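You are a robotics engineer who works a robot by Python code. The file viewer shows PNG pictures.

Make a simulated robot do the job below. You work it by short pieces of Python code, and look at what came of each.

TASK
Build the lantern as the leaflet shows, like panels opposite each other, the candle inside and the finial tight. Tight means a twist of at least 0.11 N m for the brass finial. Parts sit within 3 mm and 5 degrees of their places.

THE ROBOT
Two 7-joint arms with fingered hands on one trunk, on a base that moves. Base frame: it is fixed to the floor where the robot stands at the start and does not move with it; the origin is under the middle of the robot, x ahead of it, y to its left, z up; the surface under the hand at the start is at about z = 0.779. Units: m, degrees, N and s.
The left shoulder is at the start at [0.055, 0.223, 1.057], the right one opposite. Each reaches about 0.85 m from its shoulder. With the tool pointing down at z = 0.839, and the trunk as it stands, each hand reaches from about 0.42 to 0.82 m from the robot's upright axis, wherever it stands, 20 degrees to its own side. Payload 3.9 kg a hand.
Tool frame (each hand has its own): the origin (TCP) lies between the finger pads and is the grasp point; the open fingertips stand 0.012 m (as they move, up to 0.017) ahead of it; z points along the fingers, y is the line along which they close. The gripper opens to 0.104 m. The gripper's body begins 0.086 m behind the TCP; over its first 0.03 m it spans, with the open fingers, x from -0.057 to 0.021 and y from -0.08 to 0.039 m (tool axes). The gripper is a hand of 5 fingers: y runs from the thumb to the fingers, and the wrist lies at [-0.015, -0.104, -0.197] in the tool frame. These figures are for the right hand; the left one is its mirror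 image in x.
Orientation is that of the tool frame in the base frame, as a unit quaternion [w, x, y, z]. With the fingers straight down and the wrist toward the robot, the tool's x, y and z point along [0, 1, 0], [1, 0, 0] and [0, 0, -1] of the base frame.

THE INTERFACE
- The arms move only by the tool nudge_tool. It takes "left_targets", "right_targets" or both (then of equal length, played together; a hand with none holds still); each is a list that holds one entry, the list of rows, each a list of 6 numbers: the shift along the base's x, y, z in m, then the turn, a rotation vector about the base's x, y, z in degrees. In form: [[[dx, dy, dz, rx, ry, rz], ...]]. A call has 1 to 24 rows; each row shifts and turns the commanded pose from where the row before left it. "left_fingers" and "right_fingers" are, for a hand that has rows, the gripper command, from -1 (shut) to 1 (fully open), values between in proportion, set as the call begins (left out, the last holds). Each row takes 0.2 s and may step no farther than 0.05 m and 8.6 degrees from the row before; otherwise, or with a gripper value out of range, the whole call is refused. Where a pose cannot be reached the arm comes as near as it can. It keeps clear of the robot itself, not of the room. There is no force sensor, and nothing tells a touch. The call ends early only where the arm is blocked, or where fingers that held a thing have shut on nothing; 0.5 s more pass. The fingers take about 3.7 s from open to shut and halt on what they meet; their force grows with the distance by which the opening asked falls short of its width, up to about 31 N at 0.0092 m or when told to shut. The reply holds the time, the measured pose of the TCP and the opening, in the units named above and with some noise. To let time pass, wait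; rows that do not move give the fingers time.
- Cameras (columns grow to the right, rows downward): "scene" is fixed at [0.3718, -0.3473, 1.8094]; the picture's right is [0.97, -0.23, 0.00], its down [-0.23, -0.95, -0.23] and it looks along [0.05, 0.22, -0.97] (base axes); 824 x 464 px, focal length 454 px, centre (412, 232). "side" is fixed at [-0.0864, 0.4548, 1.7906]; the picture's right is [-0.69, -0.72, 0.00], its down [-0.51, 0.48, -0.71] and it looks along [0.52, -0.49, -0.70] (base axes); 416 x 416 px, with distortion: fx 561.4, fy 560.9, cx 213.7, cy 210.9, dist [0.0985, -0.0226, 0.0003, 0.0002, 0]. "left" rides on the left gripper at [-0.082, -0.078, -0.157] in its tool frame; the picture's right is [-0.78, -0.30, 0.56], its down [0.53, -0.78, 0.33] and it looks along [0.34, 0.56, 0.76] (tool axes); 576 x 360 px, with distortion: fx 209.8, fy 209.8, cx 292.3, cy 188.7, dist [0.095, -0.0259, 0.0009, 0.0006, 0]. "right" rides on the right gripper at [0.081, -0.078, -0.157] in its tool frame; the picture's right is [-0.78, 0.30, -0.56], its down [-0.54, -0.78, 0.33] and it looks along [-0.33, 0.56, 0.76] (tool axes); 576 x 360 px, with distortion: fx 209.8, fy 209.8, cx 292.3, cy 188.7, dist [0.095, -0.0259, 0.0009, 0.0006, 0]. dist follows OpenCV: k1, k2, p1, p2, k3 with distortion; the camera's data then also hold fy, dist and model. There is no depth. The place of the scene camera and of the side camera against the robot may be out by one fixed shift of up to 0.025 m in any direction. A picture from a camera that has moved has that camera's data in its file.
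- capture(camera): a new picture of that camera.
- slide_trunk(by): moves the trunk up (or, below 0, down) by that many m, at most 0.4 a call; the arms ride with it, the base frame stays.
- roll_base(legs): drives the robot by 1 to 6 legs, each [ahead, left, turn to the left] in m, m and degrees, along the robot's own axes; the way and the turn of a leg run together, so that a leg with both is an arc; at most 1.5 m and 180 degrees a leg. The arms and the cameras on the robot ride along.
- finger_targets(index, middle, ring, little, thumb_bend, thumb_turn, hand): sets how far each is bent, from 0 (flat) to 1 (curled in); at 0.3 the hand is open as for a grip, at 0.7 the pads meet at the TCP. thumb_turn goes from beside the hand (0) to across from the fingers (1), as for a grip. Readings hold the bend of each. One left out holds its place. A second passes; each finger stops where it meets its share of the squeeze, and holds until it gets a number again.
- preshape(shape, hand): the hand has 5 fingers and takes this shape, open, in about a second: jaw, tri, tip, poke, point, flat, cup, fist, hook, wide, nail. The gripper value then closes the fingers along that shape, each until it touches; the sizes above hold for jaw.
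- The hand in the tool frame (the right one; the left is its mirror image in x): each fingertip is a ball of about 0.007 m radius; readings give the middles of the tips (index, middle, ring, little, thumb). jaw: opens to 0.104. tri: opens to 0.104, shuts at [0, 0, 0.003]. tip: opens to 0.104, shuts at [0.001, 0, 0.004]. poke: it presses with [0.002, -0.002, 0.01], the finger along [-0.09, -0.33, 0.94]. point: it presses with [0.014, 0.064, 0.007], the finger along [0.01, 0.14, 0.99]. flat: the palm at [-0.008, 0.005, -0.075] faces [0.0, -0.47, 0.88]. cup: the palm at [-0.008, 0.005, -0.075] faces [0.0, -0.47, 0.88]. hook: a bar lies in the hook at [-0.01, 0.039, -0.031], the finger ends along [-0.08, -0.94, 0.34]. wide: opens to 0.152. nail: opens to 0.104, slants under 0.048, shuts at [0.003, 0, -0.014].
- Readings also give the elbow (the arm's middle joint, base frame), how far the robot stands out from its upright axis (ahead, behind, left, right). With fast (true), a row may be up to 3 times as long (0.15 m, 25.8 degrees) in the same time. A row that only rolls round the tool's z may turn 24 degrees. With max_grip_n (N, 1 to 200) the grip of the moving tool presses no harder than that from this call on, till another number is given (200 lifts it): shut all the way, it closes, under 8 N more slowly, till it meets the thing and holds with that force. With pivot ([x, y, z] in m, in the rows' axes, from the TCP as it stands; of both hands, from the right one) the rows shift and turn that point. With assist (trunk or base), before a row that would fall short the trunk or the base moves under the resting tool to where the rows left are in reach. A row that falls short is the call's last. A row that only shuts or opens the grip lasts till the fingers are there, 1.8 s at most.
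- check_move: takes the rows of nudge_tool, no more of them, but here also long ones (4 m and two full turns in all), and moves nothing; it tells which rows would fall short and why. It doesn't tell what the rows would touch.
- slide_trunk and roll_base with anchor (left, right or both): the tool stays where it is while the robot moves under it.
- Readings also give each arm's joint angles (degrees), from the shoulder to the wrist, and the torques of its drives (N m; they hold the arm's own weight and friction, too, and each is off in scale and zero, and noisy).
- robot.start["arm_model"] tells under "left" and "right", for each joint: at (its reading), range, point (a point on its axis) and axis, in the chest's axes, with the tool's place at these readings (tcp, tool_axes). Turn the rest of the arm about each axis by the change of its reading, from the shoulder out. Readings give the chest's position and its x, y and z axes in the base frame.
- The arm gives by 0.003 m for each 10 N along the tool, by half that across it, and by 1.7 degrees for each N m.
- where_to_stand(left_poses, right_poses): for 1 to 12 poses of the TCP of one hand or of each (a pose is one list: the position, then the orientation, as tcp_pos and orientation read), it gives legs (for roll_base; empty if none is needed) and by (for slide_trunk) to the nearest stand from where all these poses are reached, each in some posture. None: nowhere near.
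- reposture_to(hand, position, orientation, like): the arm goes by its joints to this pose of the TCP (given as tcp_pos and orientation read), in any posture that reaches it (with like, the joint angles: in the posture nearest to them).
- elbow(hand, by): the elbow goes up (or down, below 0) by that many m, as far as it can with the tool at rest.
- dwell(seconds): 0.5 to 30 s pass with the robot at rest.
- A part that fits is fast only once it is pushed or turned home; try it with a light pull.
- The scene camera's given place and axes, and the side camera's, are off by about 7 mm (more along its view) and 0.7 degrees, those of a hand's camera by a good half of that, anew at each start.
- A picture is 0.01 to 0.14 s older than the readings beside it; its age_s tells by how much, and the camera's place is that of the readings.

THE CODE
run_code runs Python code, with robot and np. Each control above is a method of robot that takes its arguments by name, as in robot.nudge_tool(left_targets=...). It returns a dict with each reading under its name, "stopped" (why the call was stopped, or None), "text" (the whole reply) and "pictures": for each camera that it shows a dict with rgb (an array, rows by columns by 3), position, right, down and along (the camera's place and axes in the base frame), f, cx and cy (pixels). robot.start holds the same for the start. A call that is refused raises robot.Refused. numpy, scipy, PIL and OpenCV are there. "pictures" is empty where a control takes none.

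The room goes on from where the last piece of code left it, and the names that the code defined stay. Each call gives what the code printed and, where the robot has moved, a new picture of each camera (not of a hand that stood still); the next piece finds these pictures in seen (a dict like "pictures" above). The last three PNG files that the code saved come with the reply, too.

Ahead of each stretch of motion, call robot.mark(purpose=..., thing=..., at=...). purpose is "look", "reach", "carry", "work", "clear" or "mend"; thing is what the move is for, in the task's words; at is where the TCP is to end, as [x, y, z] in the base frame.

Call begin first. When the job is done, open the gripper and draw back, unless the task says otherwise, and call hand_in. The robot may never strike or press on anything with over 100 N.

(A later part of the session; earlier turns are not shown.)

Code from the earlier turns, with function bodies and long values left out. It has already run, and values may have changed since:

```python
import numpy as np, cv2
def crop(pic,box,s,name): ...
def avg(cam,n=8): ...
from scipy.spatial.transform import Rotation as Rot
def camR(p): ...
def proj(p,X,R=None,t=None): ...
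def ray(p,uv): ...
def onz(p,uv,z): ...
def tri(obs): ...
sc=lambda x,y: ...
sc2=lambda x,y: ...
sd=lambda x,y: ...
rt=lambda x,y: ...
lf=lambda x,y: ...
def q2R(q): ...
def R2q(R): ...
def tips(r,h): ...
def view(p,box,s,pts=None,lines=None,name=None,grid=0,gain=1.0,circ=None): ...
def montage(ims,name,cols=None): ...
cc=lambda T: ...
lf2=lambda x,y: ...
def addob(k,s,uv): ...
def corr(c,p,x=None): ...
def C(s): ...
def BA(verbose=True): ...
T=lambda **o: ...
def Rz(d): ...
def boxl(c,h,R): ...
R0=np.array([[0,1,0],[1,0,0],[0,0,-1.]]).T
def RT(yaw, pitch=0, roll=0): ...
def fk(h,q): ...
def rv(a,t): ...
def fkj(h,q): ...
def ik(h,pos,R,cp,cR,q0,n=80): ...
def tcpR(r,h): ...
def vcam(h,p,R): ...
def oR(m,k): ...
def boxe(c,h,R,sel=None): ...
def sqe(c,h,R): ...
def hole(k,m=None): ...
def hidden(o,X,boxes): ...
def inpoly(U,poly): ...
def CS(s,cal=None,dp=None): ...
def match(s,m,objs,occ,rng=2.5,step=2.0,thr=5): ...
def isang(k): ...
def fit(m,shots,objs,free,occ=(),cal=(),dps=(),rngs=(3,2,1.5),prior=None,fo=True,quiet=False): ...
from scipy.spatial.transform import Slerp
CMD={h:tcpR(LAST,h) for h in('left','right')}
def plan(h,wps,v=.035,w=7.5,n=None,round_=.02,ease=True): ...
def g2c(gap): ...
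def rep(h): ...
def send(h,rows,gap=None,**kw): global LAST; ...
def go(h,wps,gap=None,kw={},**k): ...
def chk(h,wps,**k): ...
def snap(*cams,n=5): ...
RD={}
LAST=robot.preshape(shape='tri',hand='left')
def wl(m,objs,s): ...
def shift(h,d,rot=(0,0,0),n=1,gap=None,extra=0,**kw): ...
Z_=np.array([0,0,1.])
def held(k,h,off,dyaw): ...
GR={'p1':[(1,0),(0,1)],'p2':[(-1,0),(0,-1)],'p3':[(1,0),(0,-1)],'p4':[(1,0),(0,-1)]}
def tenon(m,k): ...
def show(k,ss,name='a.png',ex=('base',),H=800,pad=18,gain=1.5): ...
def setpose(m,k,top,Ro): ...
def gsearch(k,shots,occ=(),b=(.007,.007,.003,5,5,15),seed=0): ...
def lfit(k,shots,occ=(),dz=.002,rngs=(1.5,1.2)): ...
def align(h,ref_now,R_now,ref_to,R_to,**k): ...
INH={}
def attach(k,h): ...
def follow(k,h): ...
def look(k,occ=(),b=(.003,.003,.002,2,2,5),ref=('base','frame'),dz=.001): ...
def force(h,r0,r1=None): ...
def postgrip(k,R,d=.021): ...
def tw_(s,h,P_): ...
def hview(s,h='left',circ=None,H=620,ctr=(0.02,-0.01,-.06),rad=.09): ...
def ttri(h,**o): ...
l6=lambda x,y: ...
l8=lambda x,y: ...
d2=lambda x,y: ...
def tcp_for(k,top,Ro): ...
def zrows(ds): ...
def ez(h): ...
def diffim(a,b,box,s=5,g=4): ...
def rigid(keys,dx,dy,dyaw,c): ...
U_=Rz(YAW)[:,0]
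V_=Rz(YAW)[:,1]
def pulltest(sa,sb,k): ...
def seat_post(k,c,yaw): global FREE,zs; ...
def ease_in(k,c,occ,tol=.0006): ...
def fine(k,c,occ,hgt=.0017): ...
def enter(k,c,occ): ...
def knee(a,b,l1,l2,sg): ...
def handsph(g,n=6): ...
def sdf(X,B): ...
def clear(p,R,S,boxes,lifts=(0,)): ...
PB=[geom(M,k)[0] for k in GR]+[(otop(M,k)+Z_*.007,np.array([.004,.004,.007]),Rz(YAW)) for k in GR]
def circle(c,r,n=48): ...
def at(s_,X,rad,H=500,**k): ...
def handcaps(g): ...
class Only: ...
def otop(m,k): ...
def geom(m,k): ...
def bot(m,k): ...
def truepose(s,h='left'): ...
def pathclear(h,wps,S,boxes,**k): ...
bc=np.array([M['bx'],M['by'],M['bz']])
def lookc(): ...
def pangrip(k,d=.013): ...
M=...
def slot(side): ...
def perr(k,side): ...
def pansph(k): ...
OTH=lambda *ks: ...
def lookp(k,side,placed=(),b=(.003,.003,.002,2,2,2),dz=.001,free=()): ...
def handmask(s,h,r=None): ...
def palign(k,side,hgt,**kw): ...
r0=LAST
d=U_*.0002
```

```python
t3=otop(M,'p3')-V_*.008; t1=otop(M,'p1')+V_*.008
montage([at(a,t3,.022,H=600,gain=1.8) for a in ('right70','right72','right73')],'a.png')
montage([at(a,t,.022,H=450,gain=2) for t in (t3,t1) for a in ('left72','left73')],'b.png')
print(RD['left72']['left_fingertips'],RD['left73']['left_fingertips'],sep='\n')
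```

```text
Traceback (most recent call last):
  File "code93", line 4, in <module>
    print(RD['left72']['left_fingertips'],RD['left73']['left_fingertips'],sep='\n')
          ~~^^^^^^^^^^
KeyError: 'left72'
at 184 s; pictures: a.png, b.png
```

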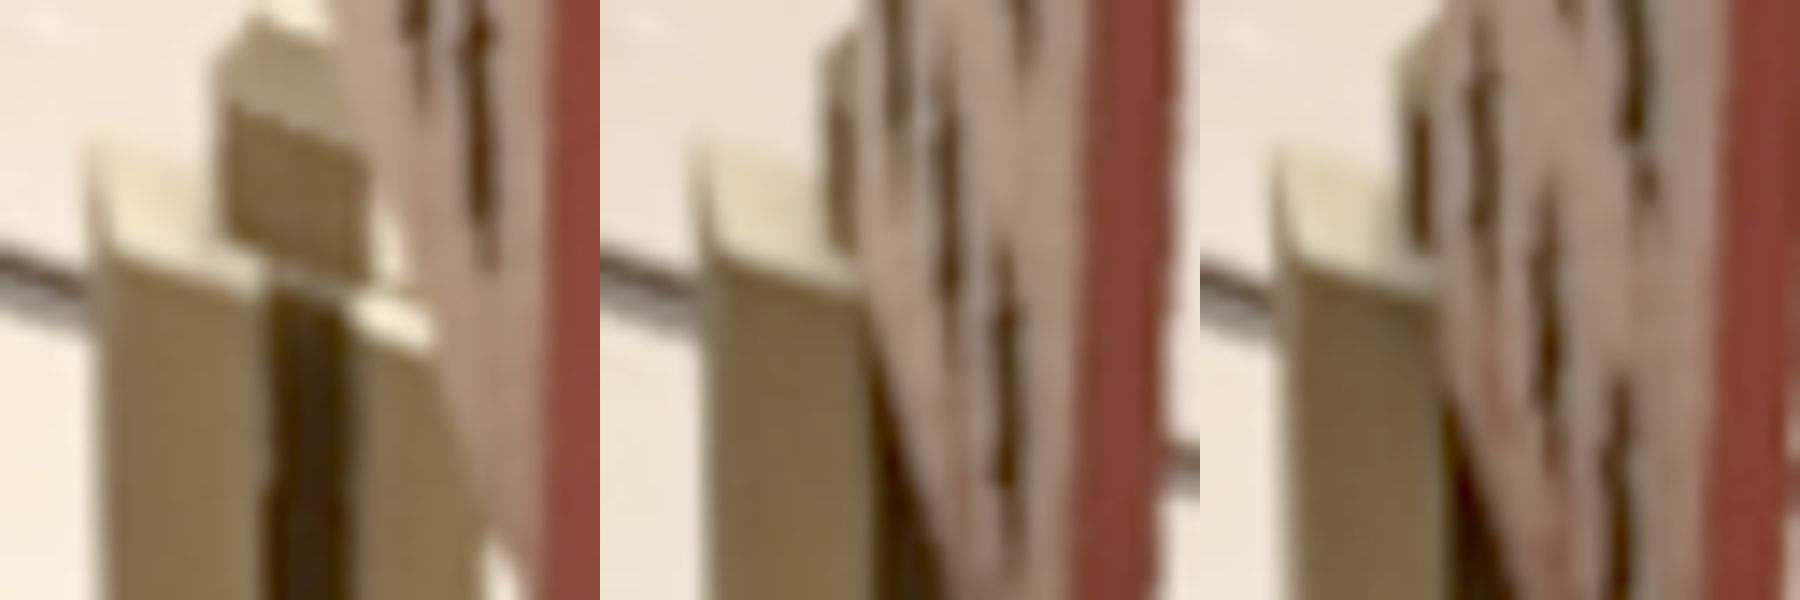

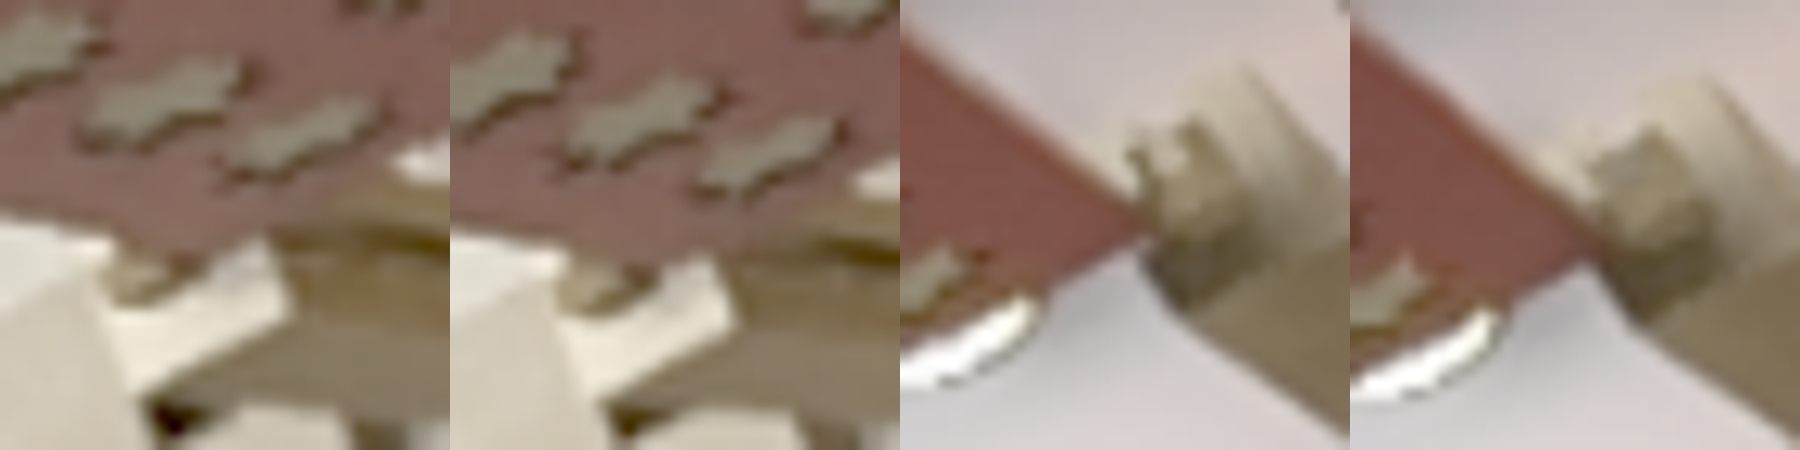

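```python
r0=LAST
rows=zrows([-.002,-.004,-.007,-.009,-.01,-.01,-.01,-.008]); rows[0][5]=-.5; rows[1][5]=-.5
send('left',rows)
print(ez('left')); F=force('left',r0)
e=lookp('r2','near',['r1'])
if abs(F[2])<3 and ez('left')<.001 and abs(e[0][0])<.0015:
    r0=LAST
    send('left',zrows([-.008,-.011,-.011,-.011,-.011,-.011,-.008,-.006,-.003]))
    print(ez('left')); F=force('left',r0)
    s=snap('left','right',n=4); c,_=slot('near')
    montage([at(a,c,.075,H=900,gain=1.4) for a in s[:2]],'b.png')
```

```text
left t 186.4 tcp [ 0.4141 -0.219   1.0431] err mm [-0.2 -0.3 -2. ] rot [ 0.38 -0.42  0.68] gap 0.0001 stopped None
   q [99.7, -0.7, -100.5, 108.4, 60.3, -92.5, 114.4] tq [15.39, -0.26, 6.26, -2.72, -1.29, -0.65, -0.24]
-0.002046435568698879
   ext F [ 1.6 -0.2 -0.1] T [-0.04  0.28  0.07]
shots ['left74', 'right74']
gs [-0.   0.3  0.9  0.4 -0.3 -0.5] -1025 -924
{'left74': (77, 0.11), 'right74': (73, 0.21)}
r2x 414.8±0.2; r2y -218.7±0.3; r2yaw 5.03±0.11; r2a 0.70±0.38; r2b 0.22±0.09; r2dz 113.8±0.3
slot err (across, along, up) mm [ -0.5   1.3 -63.9] ends across [np.float64(-0.4), np.float64(-0.5)] ends up [np.float64(-64.5), np.float64(-63.3)] tilt [0.7  0.22 0.09]
left t 188.5 tcp [ 0.4153 -0.2183  0.9641] err mm [ 1.   0.4 -1. ] rot [ 0.38 -0.42  0.68] gap 0.0001 stopped None
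   q [89.0, -1.7, -106.6, 105.7, 48.9, -90.8, 116.6] tq [15.57, -1.41, 6.12, -2.07, -1.28, -0.7, -0.18]
-0.0010464355686991
   ext F [ 2.4  0.1 -0.2] T [-0.02  0.45 -0.1 ]
shots ['left75', 'right75']
at 189 s; pictures: scene, left, side, a.png, b.png
```

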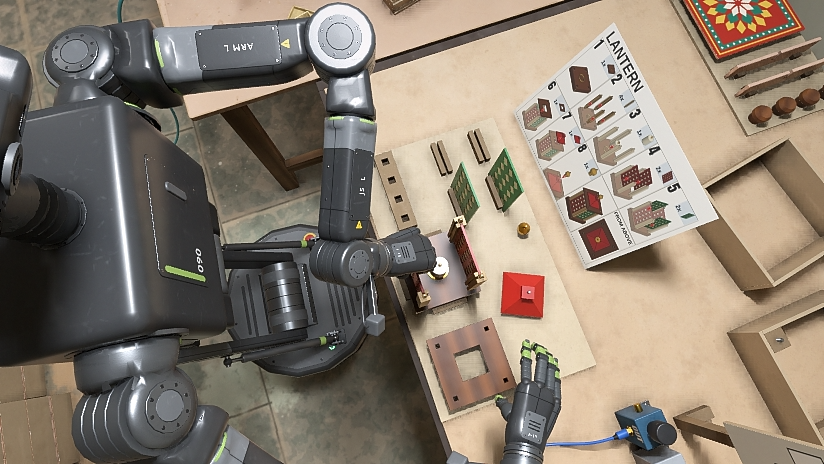

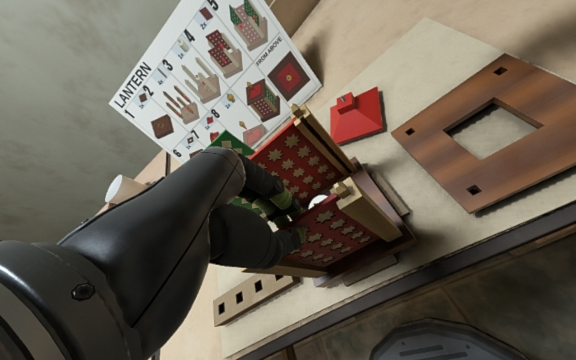

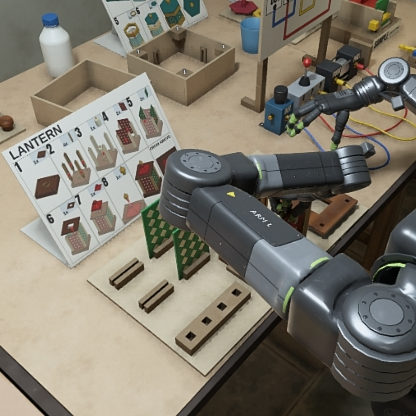

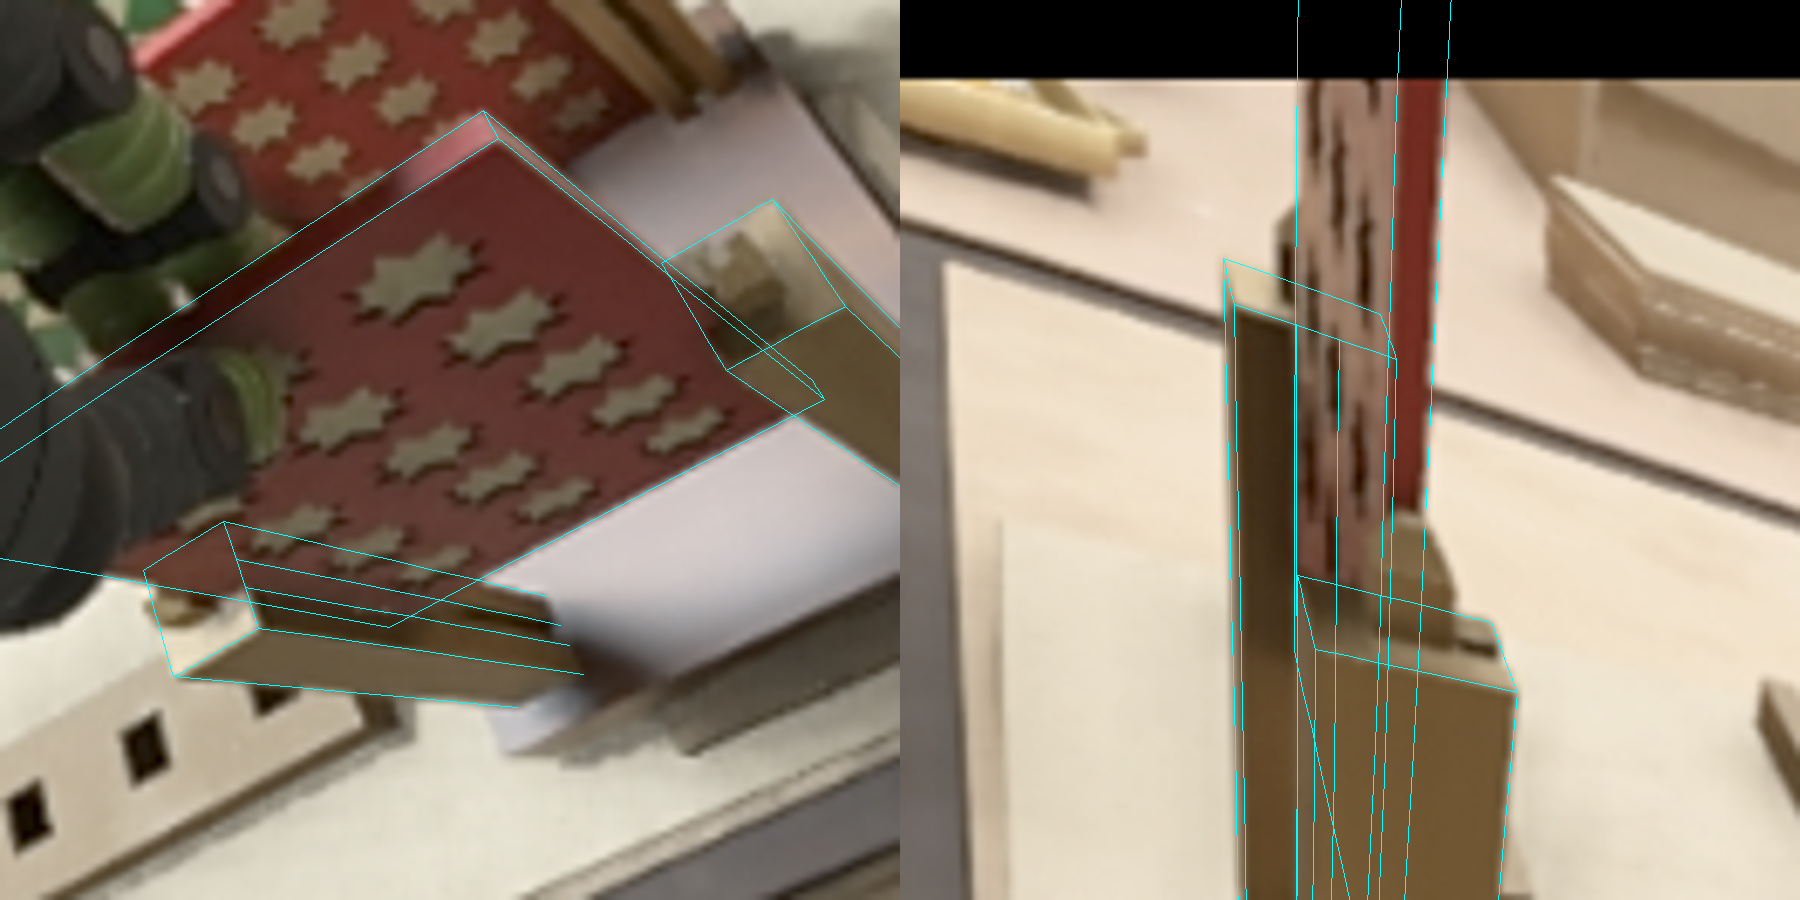

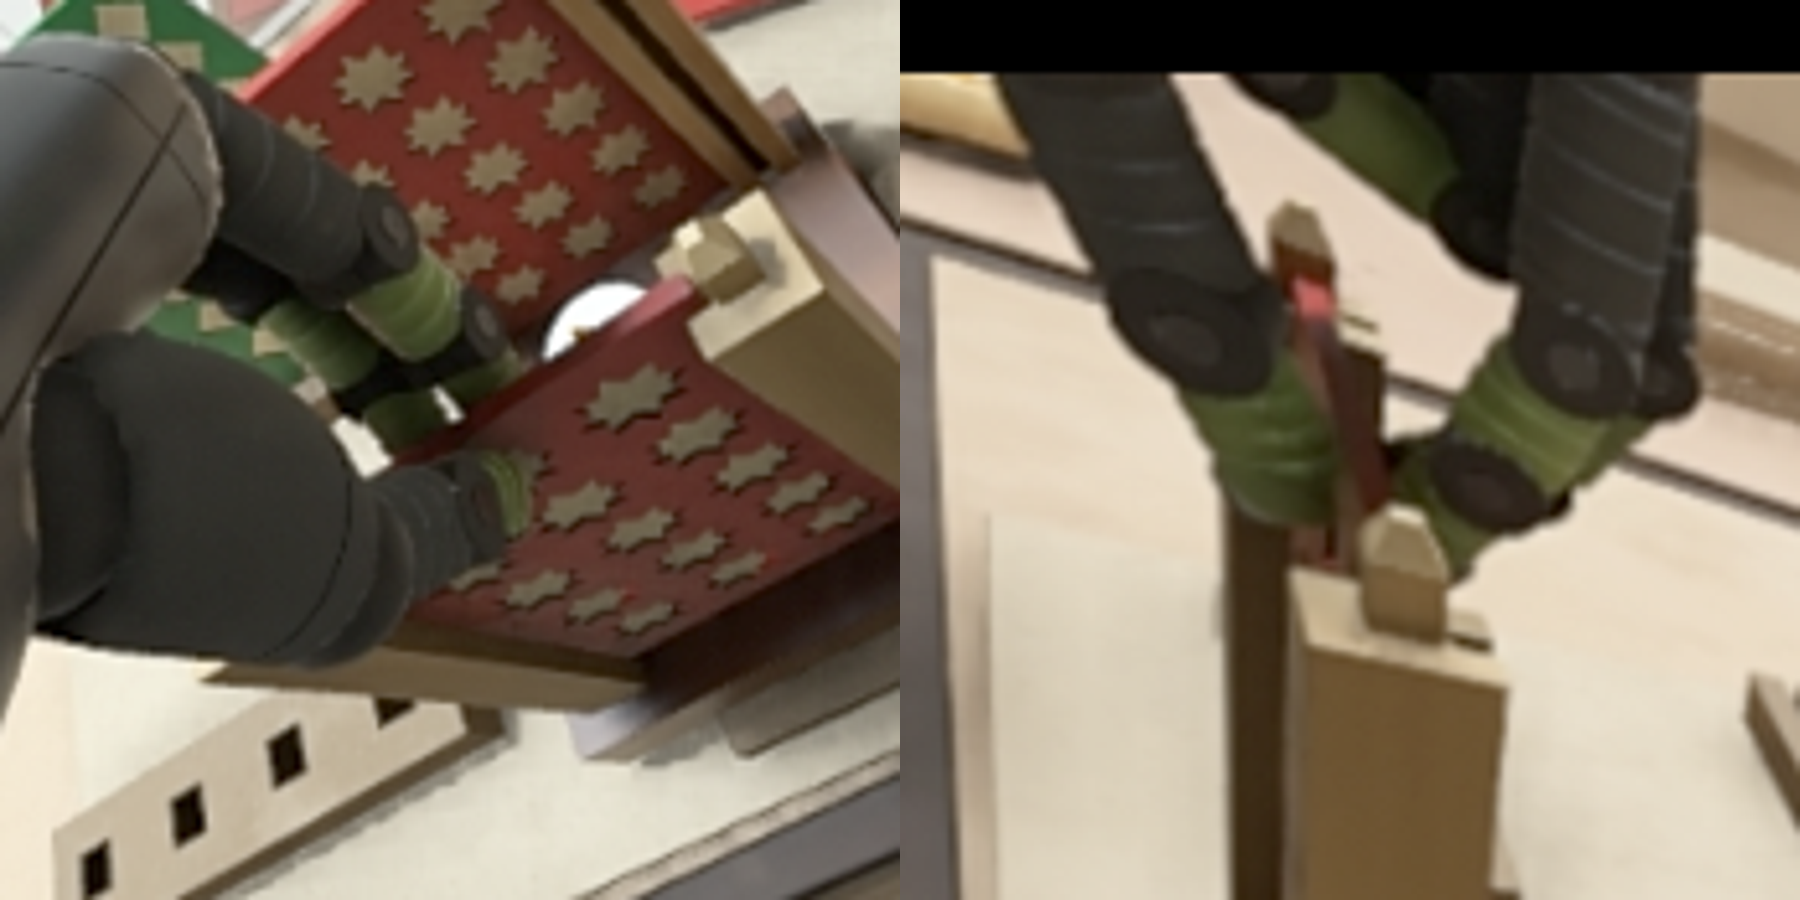

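```python
r0=LAST
send('left',zrows([-.003,-.0025,-.0015,-.0015]))
print(ez('left')); F=force('left',r0)
c,Rs=slot('near'); setpose(M,'r2',np.r_[c[:2],.819+M['panh']],Rs)
pg,Rg=pangrip('g1'); print(pg,Rg.round(3))
p=CMD['left'][0]
wps=[(p+Z_*.08,None),(pg-Rg[:,2]*.10,Rg),(pg-Rg[:,2]*.035,Rg)]
pathclear('left',wps+[(pg,Rg)],handsph(.026),PB+OTH('r1','g2'),v=.035,round_=.03)
c,Rs=slot('left'); print(c,Rs.round(2)); INH['g1']=(np.array([.0015,.0005,-.0088]),INH['r2'][1])
print(np.degrees(Rot.from_matrix(INH['r2'][1]@R0).as_rotvec()),INH['r2'][0])
for sd in('left','right'):
    c,Rs=slot(sd); pt,Rt=tcp_for('g1',c+Z_*(M['panh']+.021),Rs)
    r=chk('left',wps+[(pg+Z_*.2,Rg),(pt+Z_*.02,Rt),(pt-Z_*.172,Rt)],v=.05)
print(CS('right75'))
```

```text
left t 189.5 tcp [ 0.4148 -0.2177  0.9582] err mm [0.5 1.  1.6] rot [ 0.22 -0.43  0.6 ] gap 0.0001 stopped None
   q [85.6, -1.0, -104.8, 105.4, 45.9, -92.8, 114.7] tq [13.42, -1.24, 4.63, -1.33, -0.56, -0.34, -0.27]
0.0015535644313008357
   ext F [ 1.5 -0.7  4.6] T [0.18 0.   0.14]
[ 0.5674 -0.0752  0.9292] [[-0.09   0.994 -0.06 ]
 [ 0.996  0.09  -0.005]
 [ 0.    -0.061 -0.998]]
clearance mm [21, 34, 51, 55, 47, 42, 37, 45, 58, 72, 64, 54, 47, 42]
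[ 0.4656 -0.1576  0.9687] [[ 0.09  1.    0.  ]
 [-1.    0.09 -0.  ]
 [-0.    0.    1.  ]]
[ 1.7791  0.5218 -1.4589] [ 0.0003  0.001  -0.0098]
24 every row is in reach
left fingertips at the last pose, as now bent (base frame): [[0.457, -0.164, 0.952], [0.475, -0.162, 0.952], [0.489, -0.149, 1.02], [0.501, -0.146, 1.026], [0.465, -0.15, 0.952]]
24 every row is in reach
left fingertips at the last pose, as now bent (base frame): [[0.466, -0.276, 0.952], [0.484, -0.274, 0.952], [0.499, -0.26, 1.02], [0.51, -0.257, 1.026], [0.474, -0.261, 0.952]]
{'position': array([ 0.4097, -0.5137,  1.0891]), 'right': array([ 0.7231, -0.4774,  0.4993]), 'down': array([ 0.0242, -0.7049, -0.7089]), 'along': array([ 0.6903,  0.5247, -0.4981]), 'f': 209.8, 'cx': 292.3, 'cy': 188.7, 'fy': 209.8, 'dist': array([ 0.095 , -0.0259,  0.0009,  0.0006,  0.    ]), 'model': 'radial', 'age_s': 0.118, 'rgb': array([[[110,  83,  54],
        [122,  93,  61],
        [121,  90,  53],
        ...,
        [169, 166, 148],
        [170, 166, 149],
        [169, 166, 148]],

       [[ 92,  67,  42],
        [119,  91,  62],
        [123,  93,  58],
        ...,
        [169, 166, 149],
        [169, 165, 148],
        [168, 166, 148]],

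       [[ 66,  45,  25],
        [101,  76,  50],
        [123,  94,  61],
        ...,
        [169, 166, 148],
        [169, 166, 149],
        [168, 165, 147]],

       ...,

       [[ 32,  27,  19],
        [ 27,  22,  15],
        [ 26,  21,  14],
        ...,
        [ 69,  68,  66],
        [ 69,  69,  67],
        [ 69,  70,  68]],

       [[ 27,  23,  16],
        [ 25,  20,  14],
        [ 26,  20,  14],
        ...,
        [ 69,  69,  67],
        [ 70,  70,  69],
        [ 70,  70,  68]],

       [[ 25,  21,  15],
        [ 25,  21,  15],
        [ 25,  20,  14],
        ...,
        [ 68,  67,  65],
        [ 71,  70,  69],
        [ 72,  72,  71]]], shape=(360, 576, 3), dtype=uint8)}
at 190 s; pictures: scene, left, side
```

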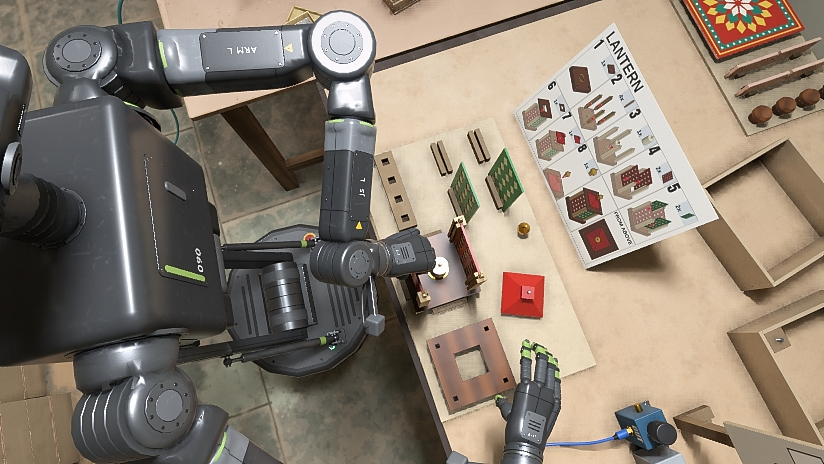

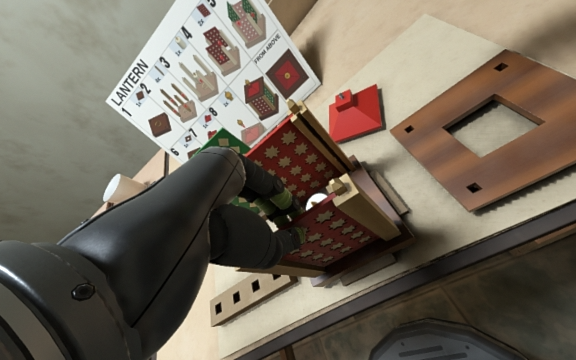

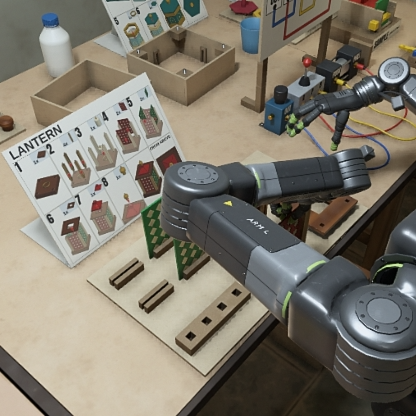

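```python
robot.mark(purpose='clear',thing='red panel',at=[float(a) for a in p])
send('left',[[0.]*6],gap=.022)
robot.mark(purpose='reach',thing='green panel',at=[float(a) for a in pg])
go('left',wps,v=.035,round_=.03)
s=snap('left','right',n=4); handmask(s[1],'left')
fit(M,s[:2],['base','frame',*GR],[],occ=['r1','c','g1','g2','r2'],dps=s[:2],quiet=True)
montage([at(s[0],otop(M,'g1')-Z_*.02,.085,H=800,lines=wl(M,['g1'],s[0]),gain=1.3),at(s[1],np.r_[bc[:2],.92],.13,H=800,lines=wl(M,['r1','r2',*GR,'base'],s[1]),gain=1.3)],'a.png')
```

```text
left t 191.3 tcp [ 0.4155 -0.2187  0.9556] err mm [ 1.2  0.  -1. ] rot [ 0.38 -0.42  0.68] gap 0.0201 stopped None
   q [85.4, -1.0, -105.1, 105.4, 45.8, -92.7, 114.8] tq [15.44, -1.42, 6.22, -1.35, -1.14, -0.68, -0.18]
left t 194.3 tcp [ 0.5697 -0.0732  0.9632] err mm [ 0.2  1.9 -0.9] rot [ 0.58 -0.28  0.24] gap 0.0201 stopped None
   q [85.3, 21.8, -100.0, 92.2, 50.3, -73.3, 85.2] tq [17.95, -1.13, 6.67, -1.71, -1.23, -0.28, -0.15]
shots ['left76', 'right76']
at 194 s; pictures: scene, left, side, a.png
```

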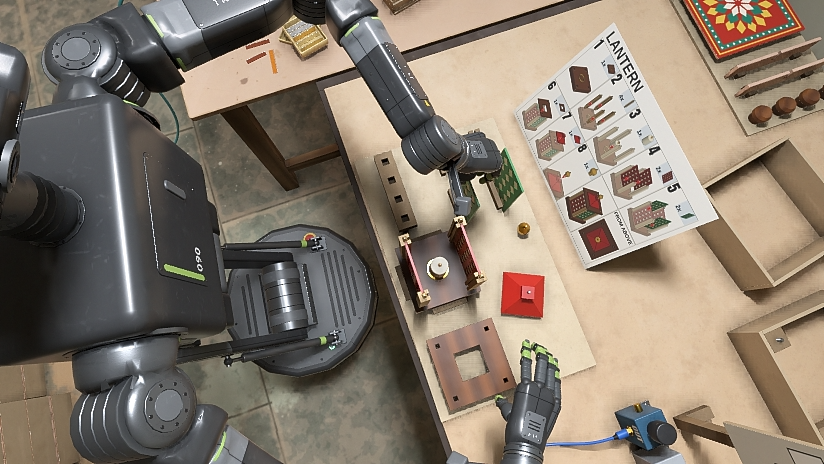

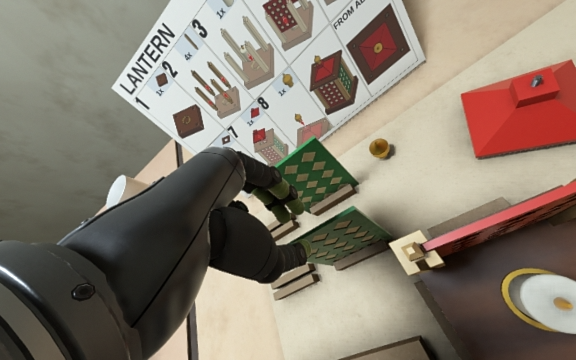

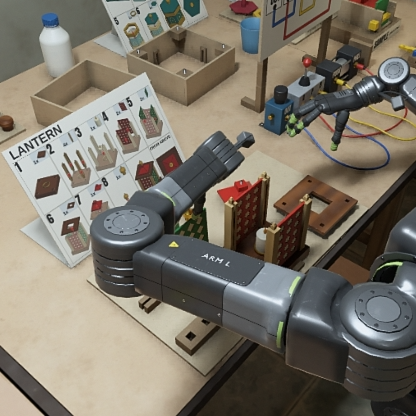

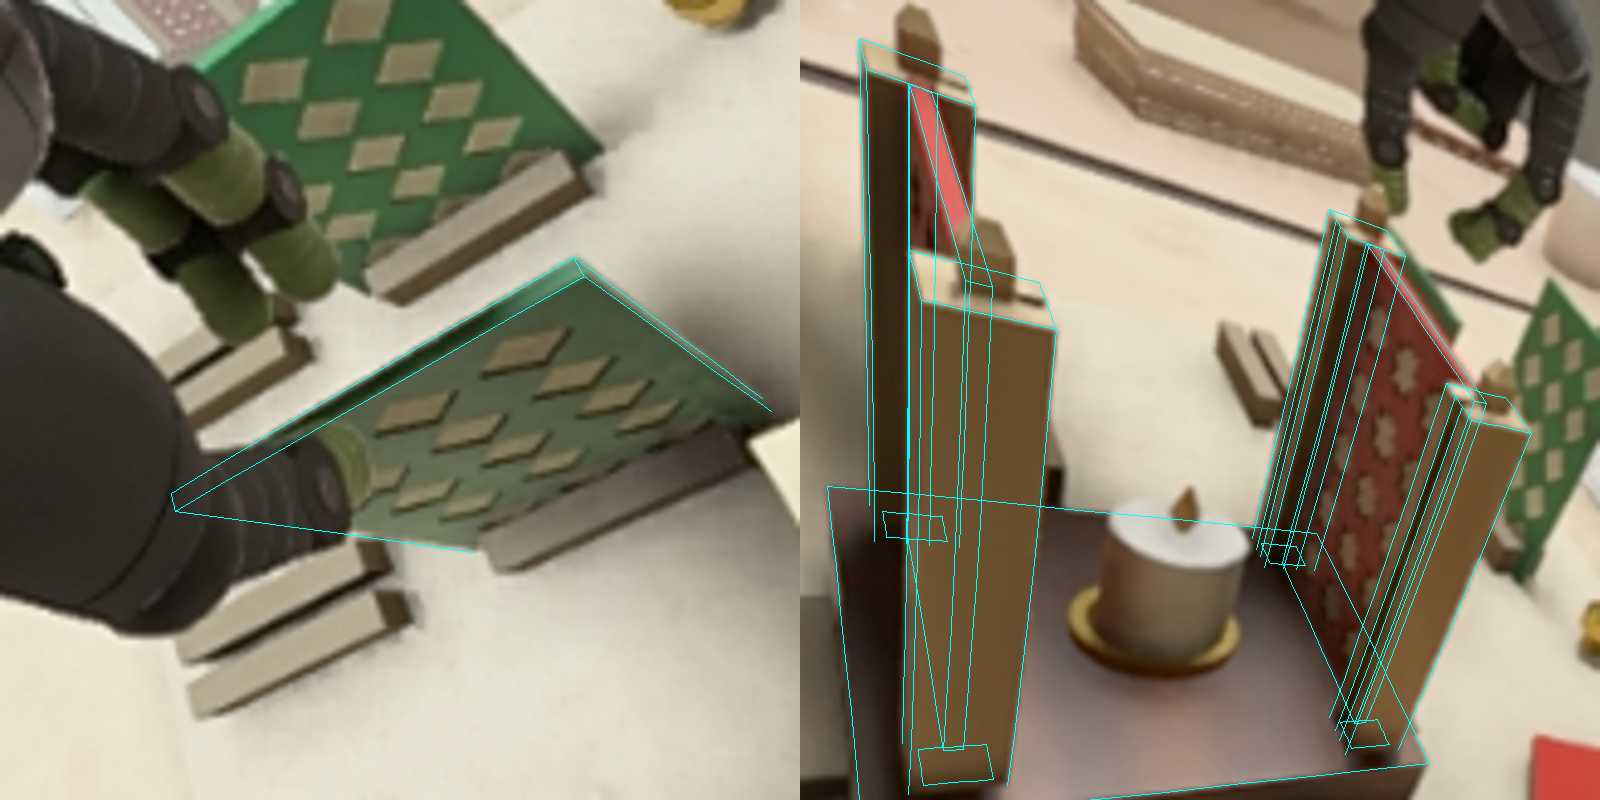

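```python
k='g1'
go('left',[(pg+Z_*.001-V_*.001,Rg)],v=.012)
send('left',[[0.]*6],gap=0,max_grip_n=15)
INH[k]=(np.array([.001,.0008,-.009]),Rot.from_rotvec(np.radians([2.3,0,-1.3])).as_matrix()@R0.T); M[k+'bot']=1
c,Rs=slot('left'); pt,Rt=tcp_for(k,c+Z_*(M['panh']+.021),Rs); print(pt)
p=CMD['left'][0]
Rm=Slerp([0,1],Rot.from_matrix([Rg,Rt]))
wps=[(p-Rg[:,2]*.05,None),(np.r_[p[:2]+[-.003,.003],pt[2]+.02],Rm(.45).as_matrix()),(pt+Z_*.028,Rt),(pt,Rt)]
m=pathclear('left',wps,pansph(k),PB+OTH('r1','r2','g2'),v=.03,round_=.025); r=chk('left',wps,v=.03,round_=.025)
if m>=5 and 'every row' in r['text']:
    robot.mark(purpose='carry',thing='green panel',at=[float(c[0]),float(c[1]),0.958])
    go('left',wps,v=.03,round_=.025)
    e=lookp(k,'left',['r1','r2'],b=(.004,.004,.003,4,4,4),dz=.003)
```

```text
left t 195.7 tcp [ 0.5676 -0.0757  0.9287] err mm [ 0.2  0.5 -1.5] rot [ 0.58 -0.28  0.24] gap 0.0201 stopped None
   q [82.9, 20.9, -102.4, 90.7, 47.5, -70.7, 87.4] tq [17.89, -0.65, 6.58, -1.13, -1.25, -0.37, -0.14]
left t 197.5 tcp [ 0.5676 -0.0762  0.9292] err mm [ 0.2  0.  -1. ] rot [ 0.58 -0.28  0.24] gap 0.0001 stopped None
   q [82.9, 20.8, -102.4, 90.6, 47.5, -70.8, 87.3] tq [18.64, -1.46, 6.68, -1.39, -1.15, -0.37, -0.17]
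[ 0.4646 -0.1572  1.1288]
clearance mm [34, 33, 31, 27, 24, 22, 24, 37, 41, 41, 44, 44, 40, 35, 30, 16, 6]
17 every row is in reach
left fingertips at the last pose, as now bent (base frame): [[0.457, -0.164, 1.124], [0.475, -0.162, 1.124], [0.489, -0.145, 1.188], [0.5, -0.143, 1.194], [0.465, -0.15, 1.124]]
left t 201.3 tcp [ 0.4657 -0.1567  1.1259] err mm [ 1.1  0.5 -2.9] rot [-0.23  0.22  0.43] gap 0.0001 stopped None
   q [90.3, 26.5, -79.1, 96.6, 102.6, -62.8, -17.2] tq [17.36, -0.64, 7.43, -2.26, -0.29, 0.46, -0.13]
shots ['left77', 'right77']
gs [ 0.4 -2.6  1.9  1.   0.8  0.8] -1359 -989
{'left77': (99, 0.15), 'right77': (86, 0.14)}
g1x 467.9±0.2; g1y -159.7±0.2; g1yaw -84.22±0.22; g1a -1.24±0.12; g1b 0.95±0.12; g1dz 197.5±0.1
slot err (across, along, up) mm [-0.1 -1.2 19.9] ends across [np.float64(0.5), np.float64(-0.8)] ends up [np.float64(20.9), np.float64(18.8)] tilt [-1.25  0.94  0.78]
at 201 s; pictures: scene, left, side, a.png
```

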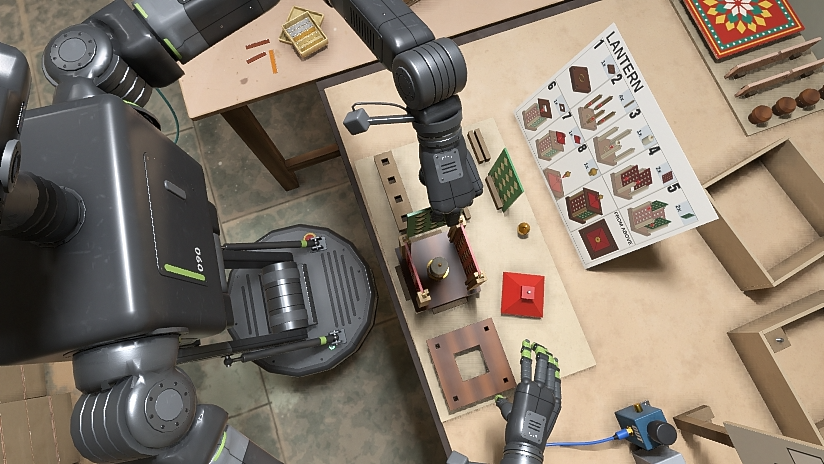

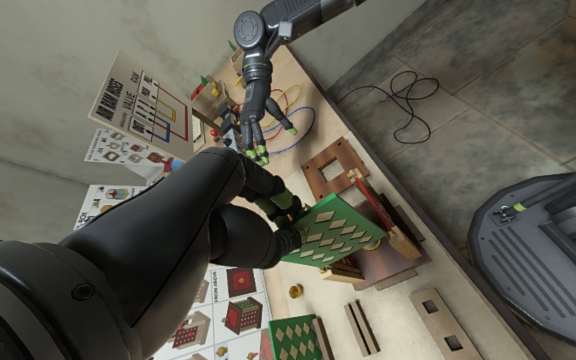

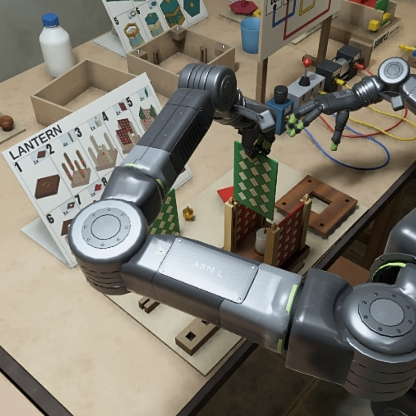

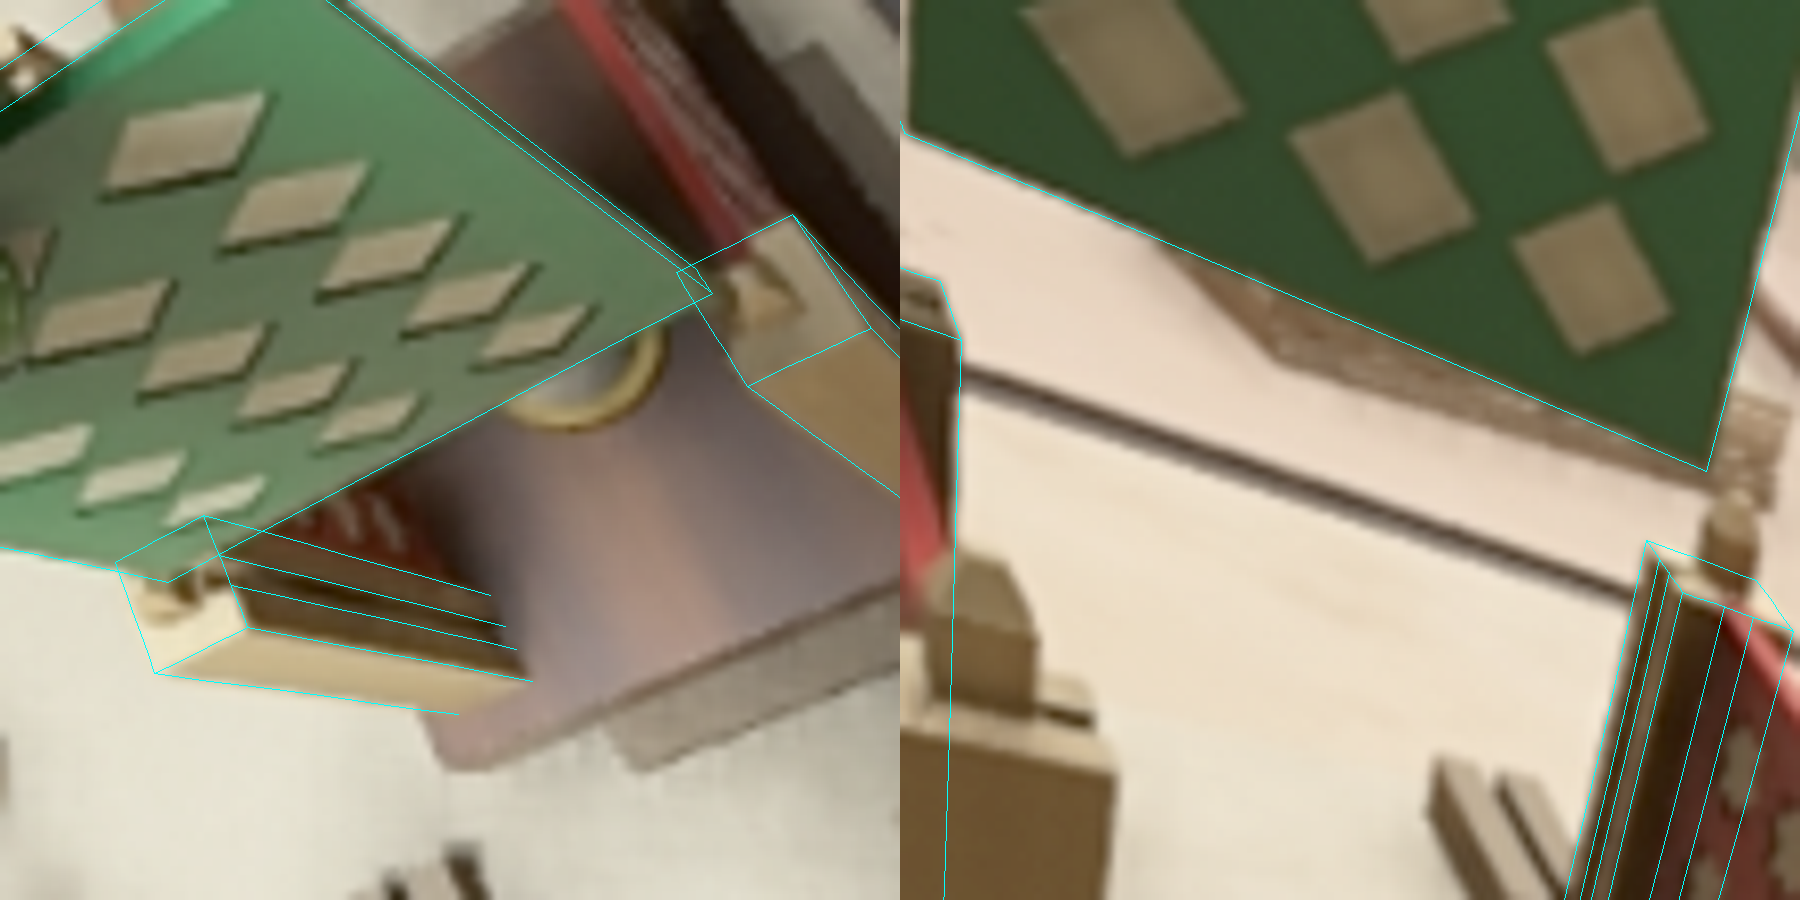

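```python
s=['left77','right77']
M2=dict(M); b0=bot(M,k); Ro=oR(M,k)@Rot.from_rotvec(np.radians([0,-1.5,0])).as_matrix(); setpose(M2,k,b0+Ro[:,2]*M['panh'],Ro)
M2.update(fit(M2,s,[k],[k+a for a in('x','y','yaw','a','b','dz')],occ=[*GR,'r1','r2'],rngs=(1.5,1.2),prior={k+'dz':.003}))
M.update(M2); attach(k,'left'); perr(k,'left')
montage([at(a,c+Z_*.07,.11,H=900,lines=wl(M,[k,'p3','p4'],a),gain=1.4) for a in s],'a.png')
print(np.degrees(Rot.from_matrix(INH[k][1]@R0).as_rotvec()),INH[k][0])
```

```text
{'left77': (111, 0.13), 'right77': (86, 0.11)}
g1x 466.2±0.2; g1y -156.5±0.2; g1yaw -84.88±0.20; g1a -0.69±0.11; g1b -0.37±0.11; g1dz 197.5±0.1
slot err (across, along, up) mm [-0.1 -1.1 19.8] ends across [np.float64(0.0), np.float64(-0.2)] ends up [np.float64(20.4), np.float64(19.3)] tilt [-0.69 -0.37  0.13]
[ 2.1407 -0.4591 -1.0094] [ 0.0005  0.0004 -0.0107]
at 201 s; pictures: a.png
```

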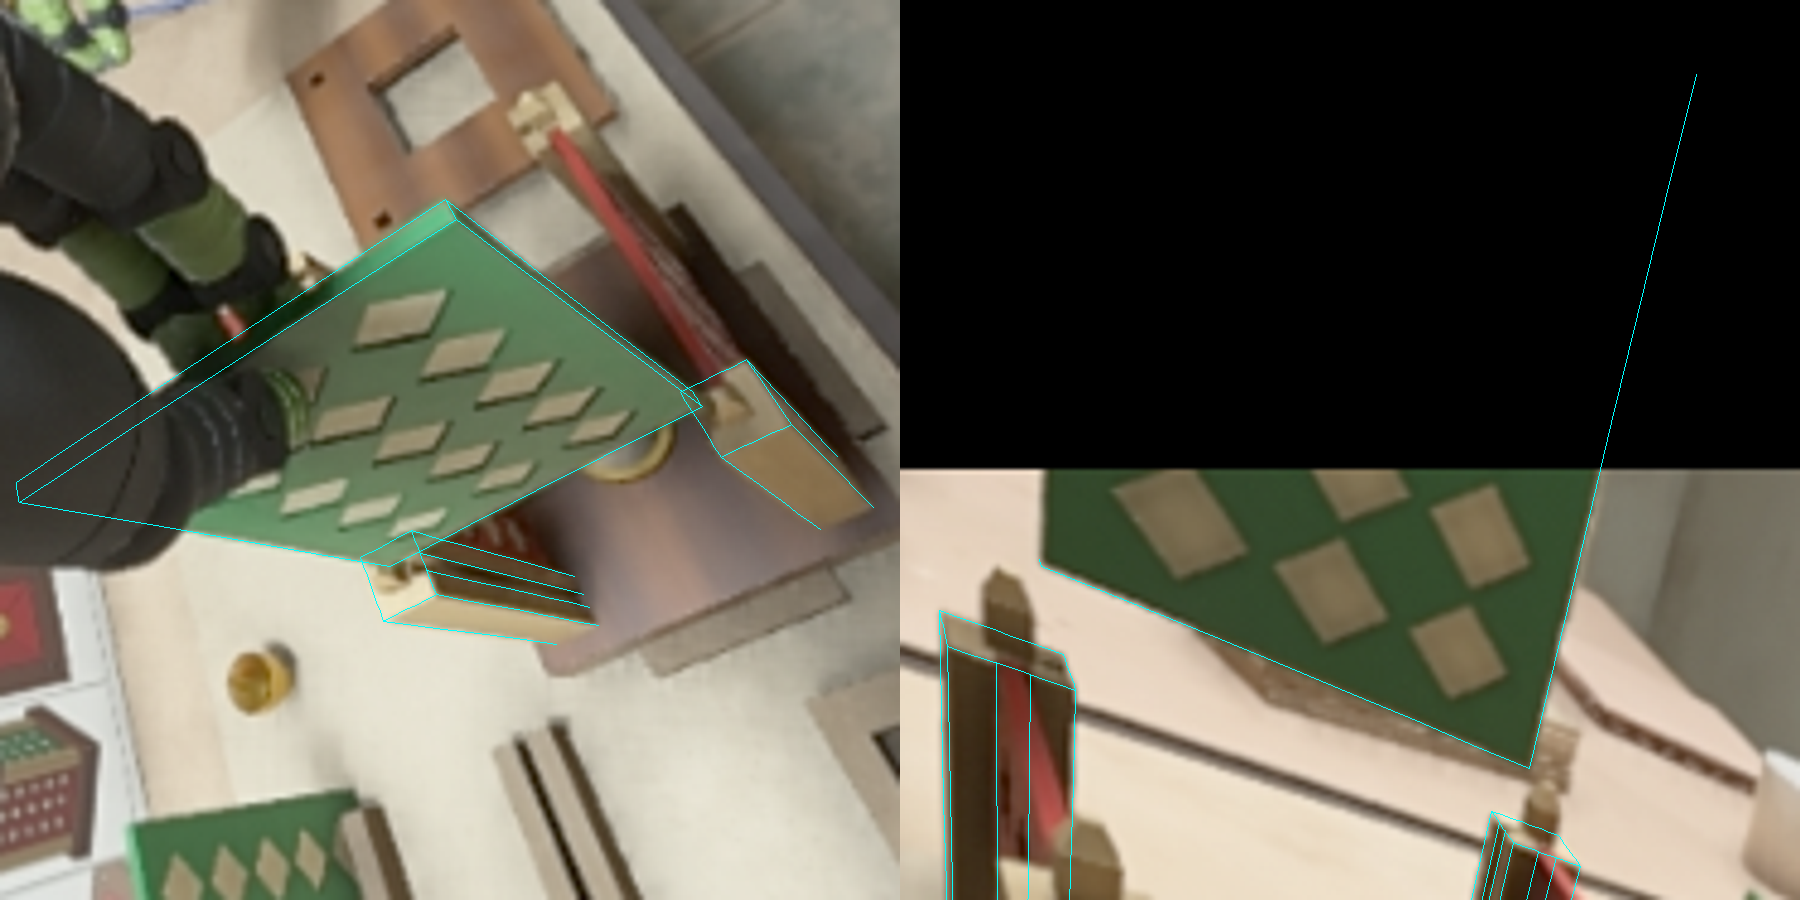

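```python
r0=LAST
palign(k,'left',.0035); force('left',r0)
e=lookp(k,'left',['r1','r2'],b=(.002,.002,.0015,.8,.8,1.5))
```

```text
left t 202.6 tcp [ 0.4651 -0.1577  1.1125] err mm [1.  0.5 0.1] rot [-0.18  0.08  0.69] gap 0.0001 stopped None
   q [89.2, 26.6, -80.0, 97.5, 100.4, -61.6, -16.9] tq [17.0, -0.83, 7.46, -1.88, -0.24, 0.42, -0.2]
   ext F [ 0.9 -0.1  0.2] T [0.04 0.13 0.02]
shots ['left78', 'right78']
gs [-1.3  0.3 -1.4  0.   0.8 -1.5] -1569 -970
{'left78': (120, 0.08), 'right78': (92, 0.07)}
g1x 466.3±0.2; g1y -157.4±0.2; g1yaw -86.59±0.18; g1a -1.69±0.10; g1b 0.12±0.10; g1dz 182.1±0.1
slot err (across, along, up) mm [-0.6 -3.7  4.5] ends across [np.float64(-1.9), np.float64(0.7)] ends up [np.float64(5.9), np.float64(3.1)] tilt [-1.69  0.15 -1.59]
at 203 s; pictures: scene, left, side, a.png
```

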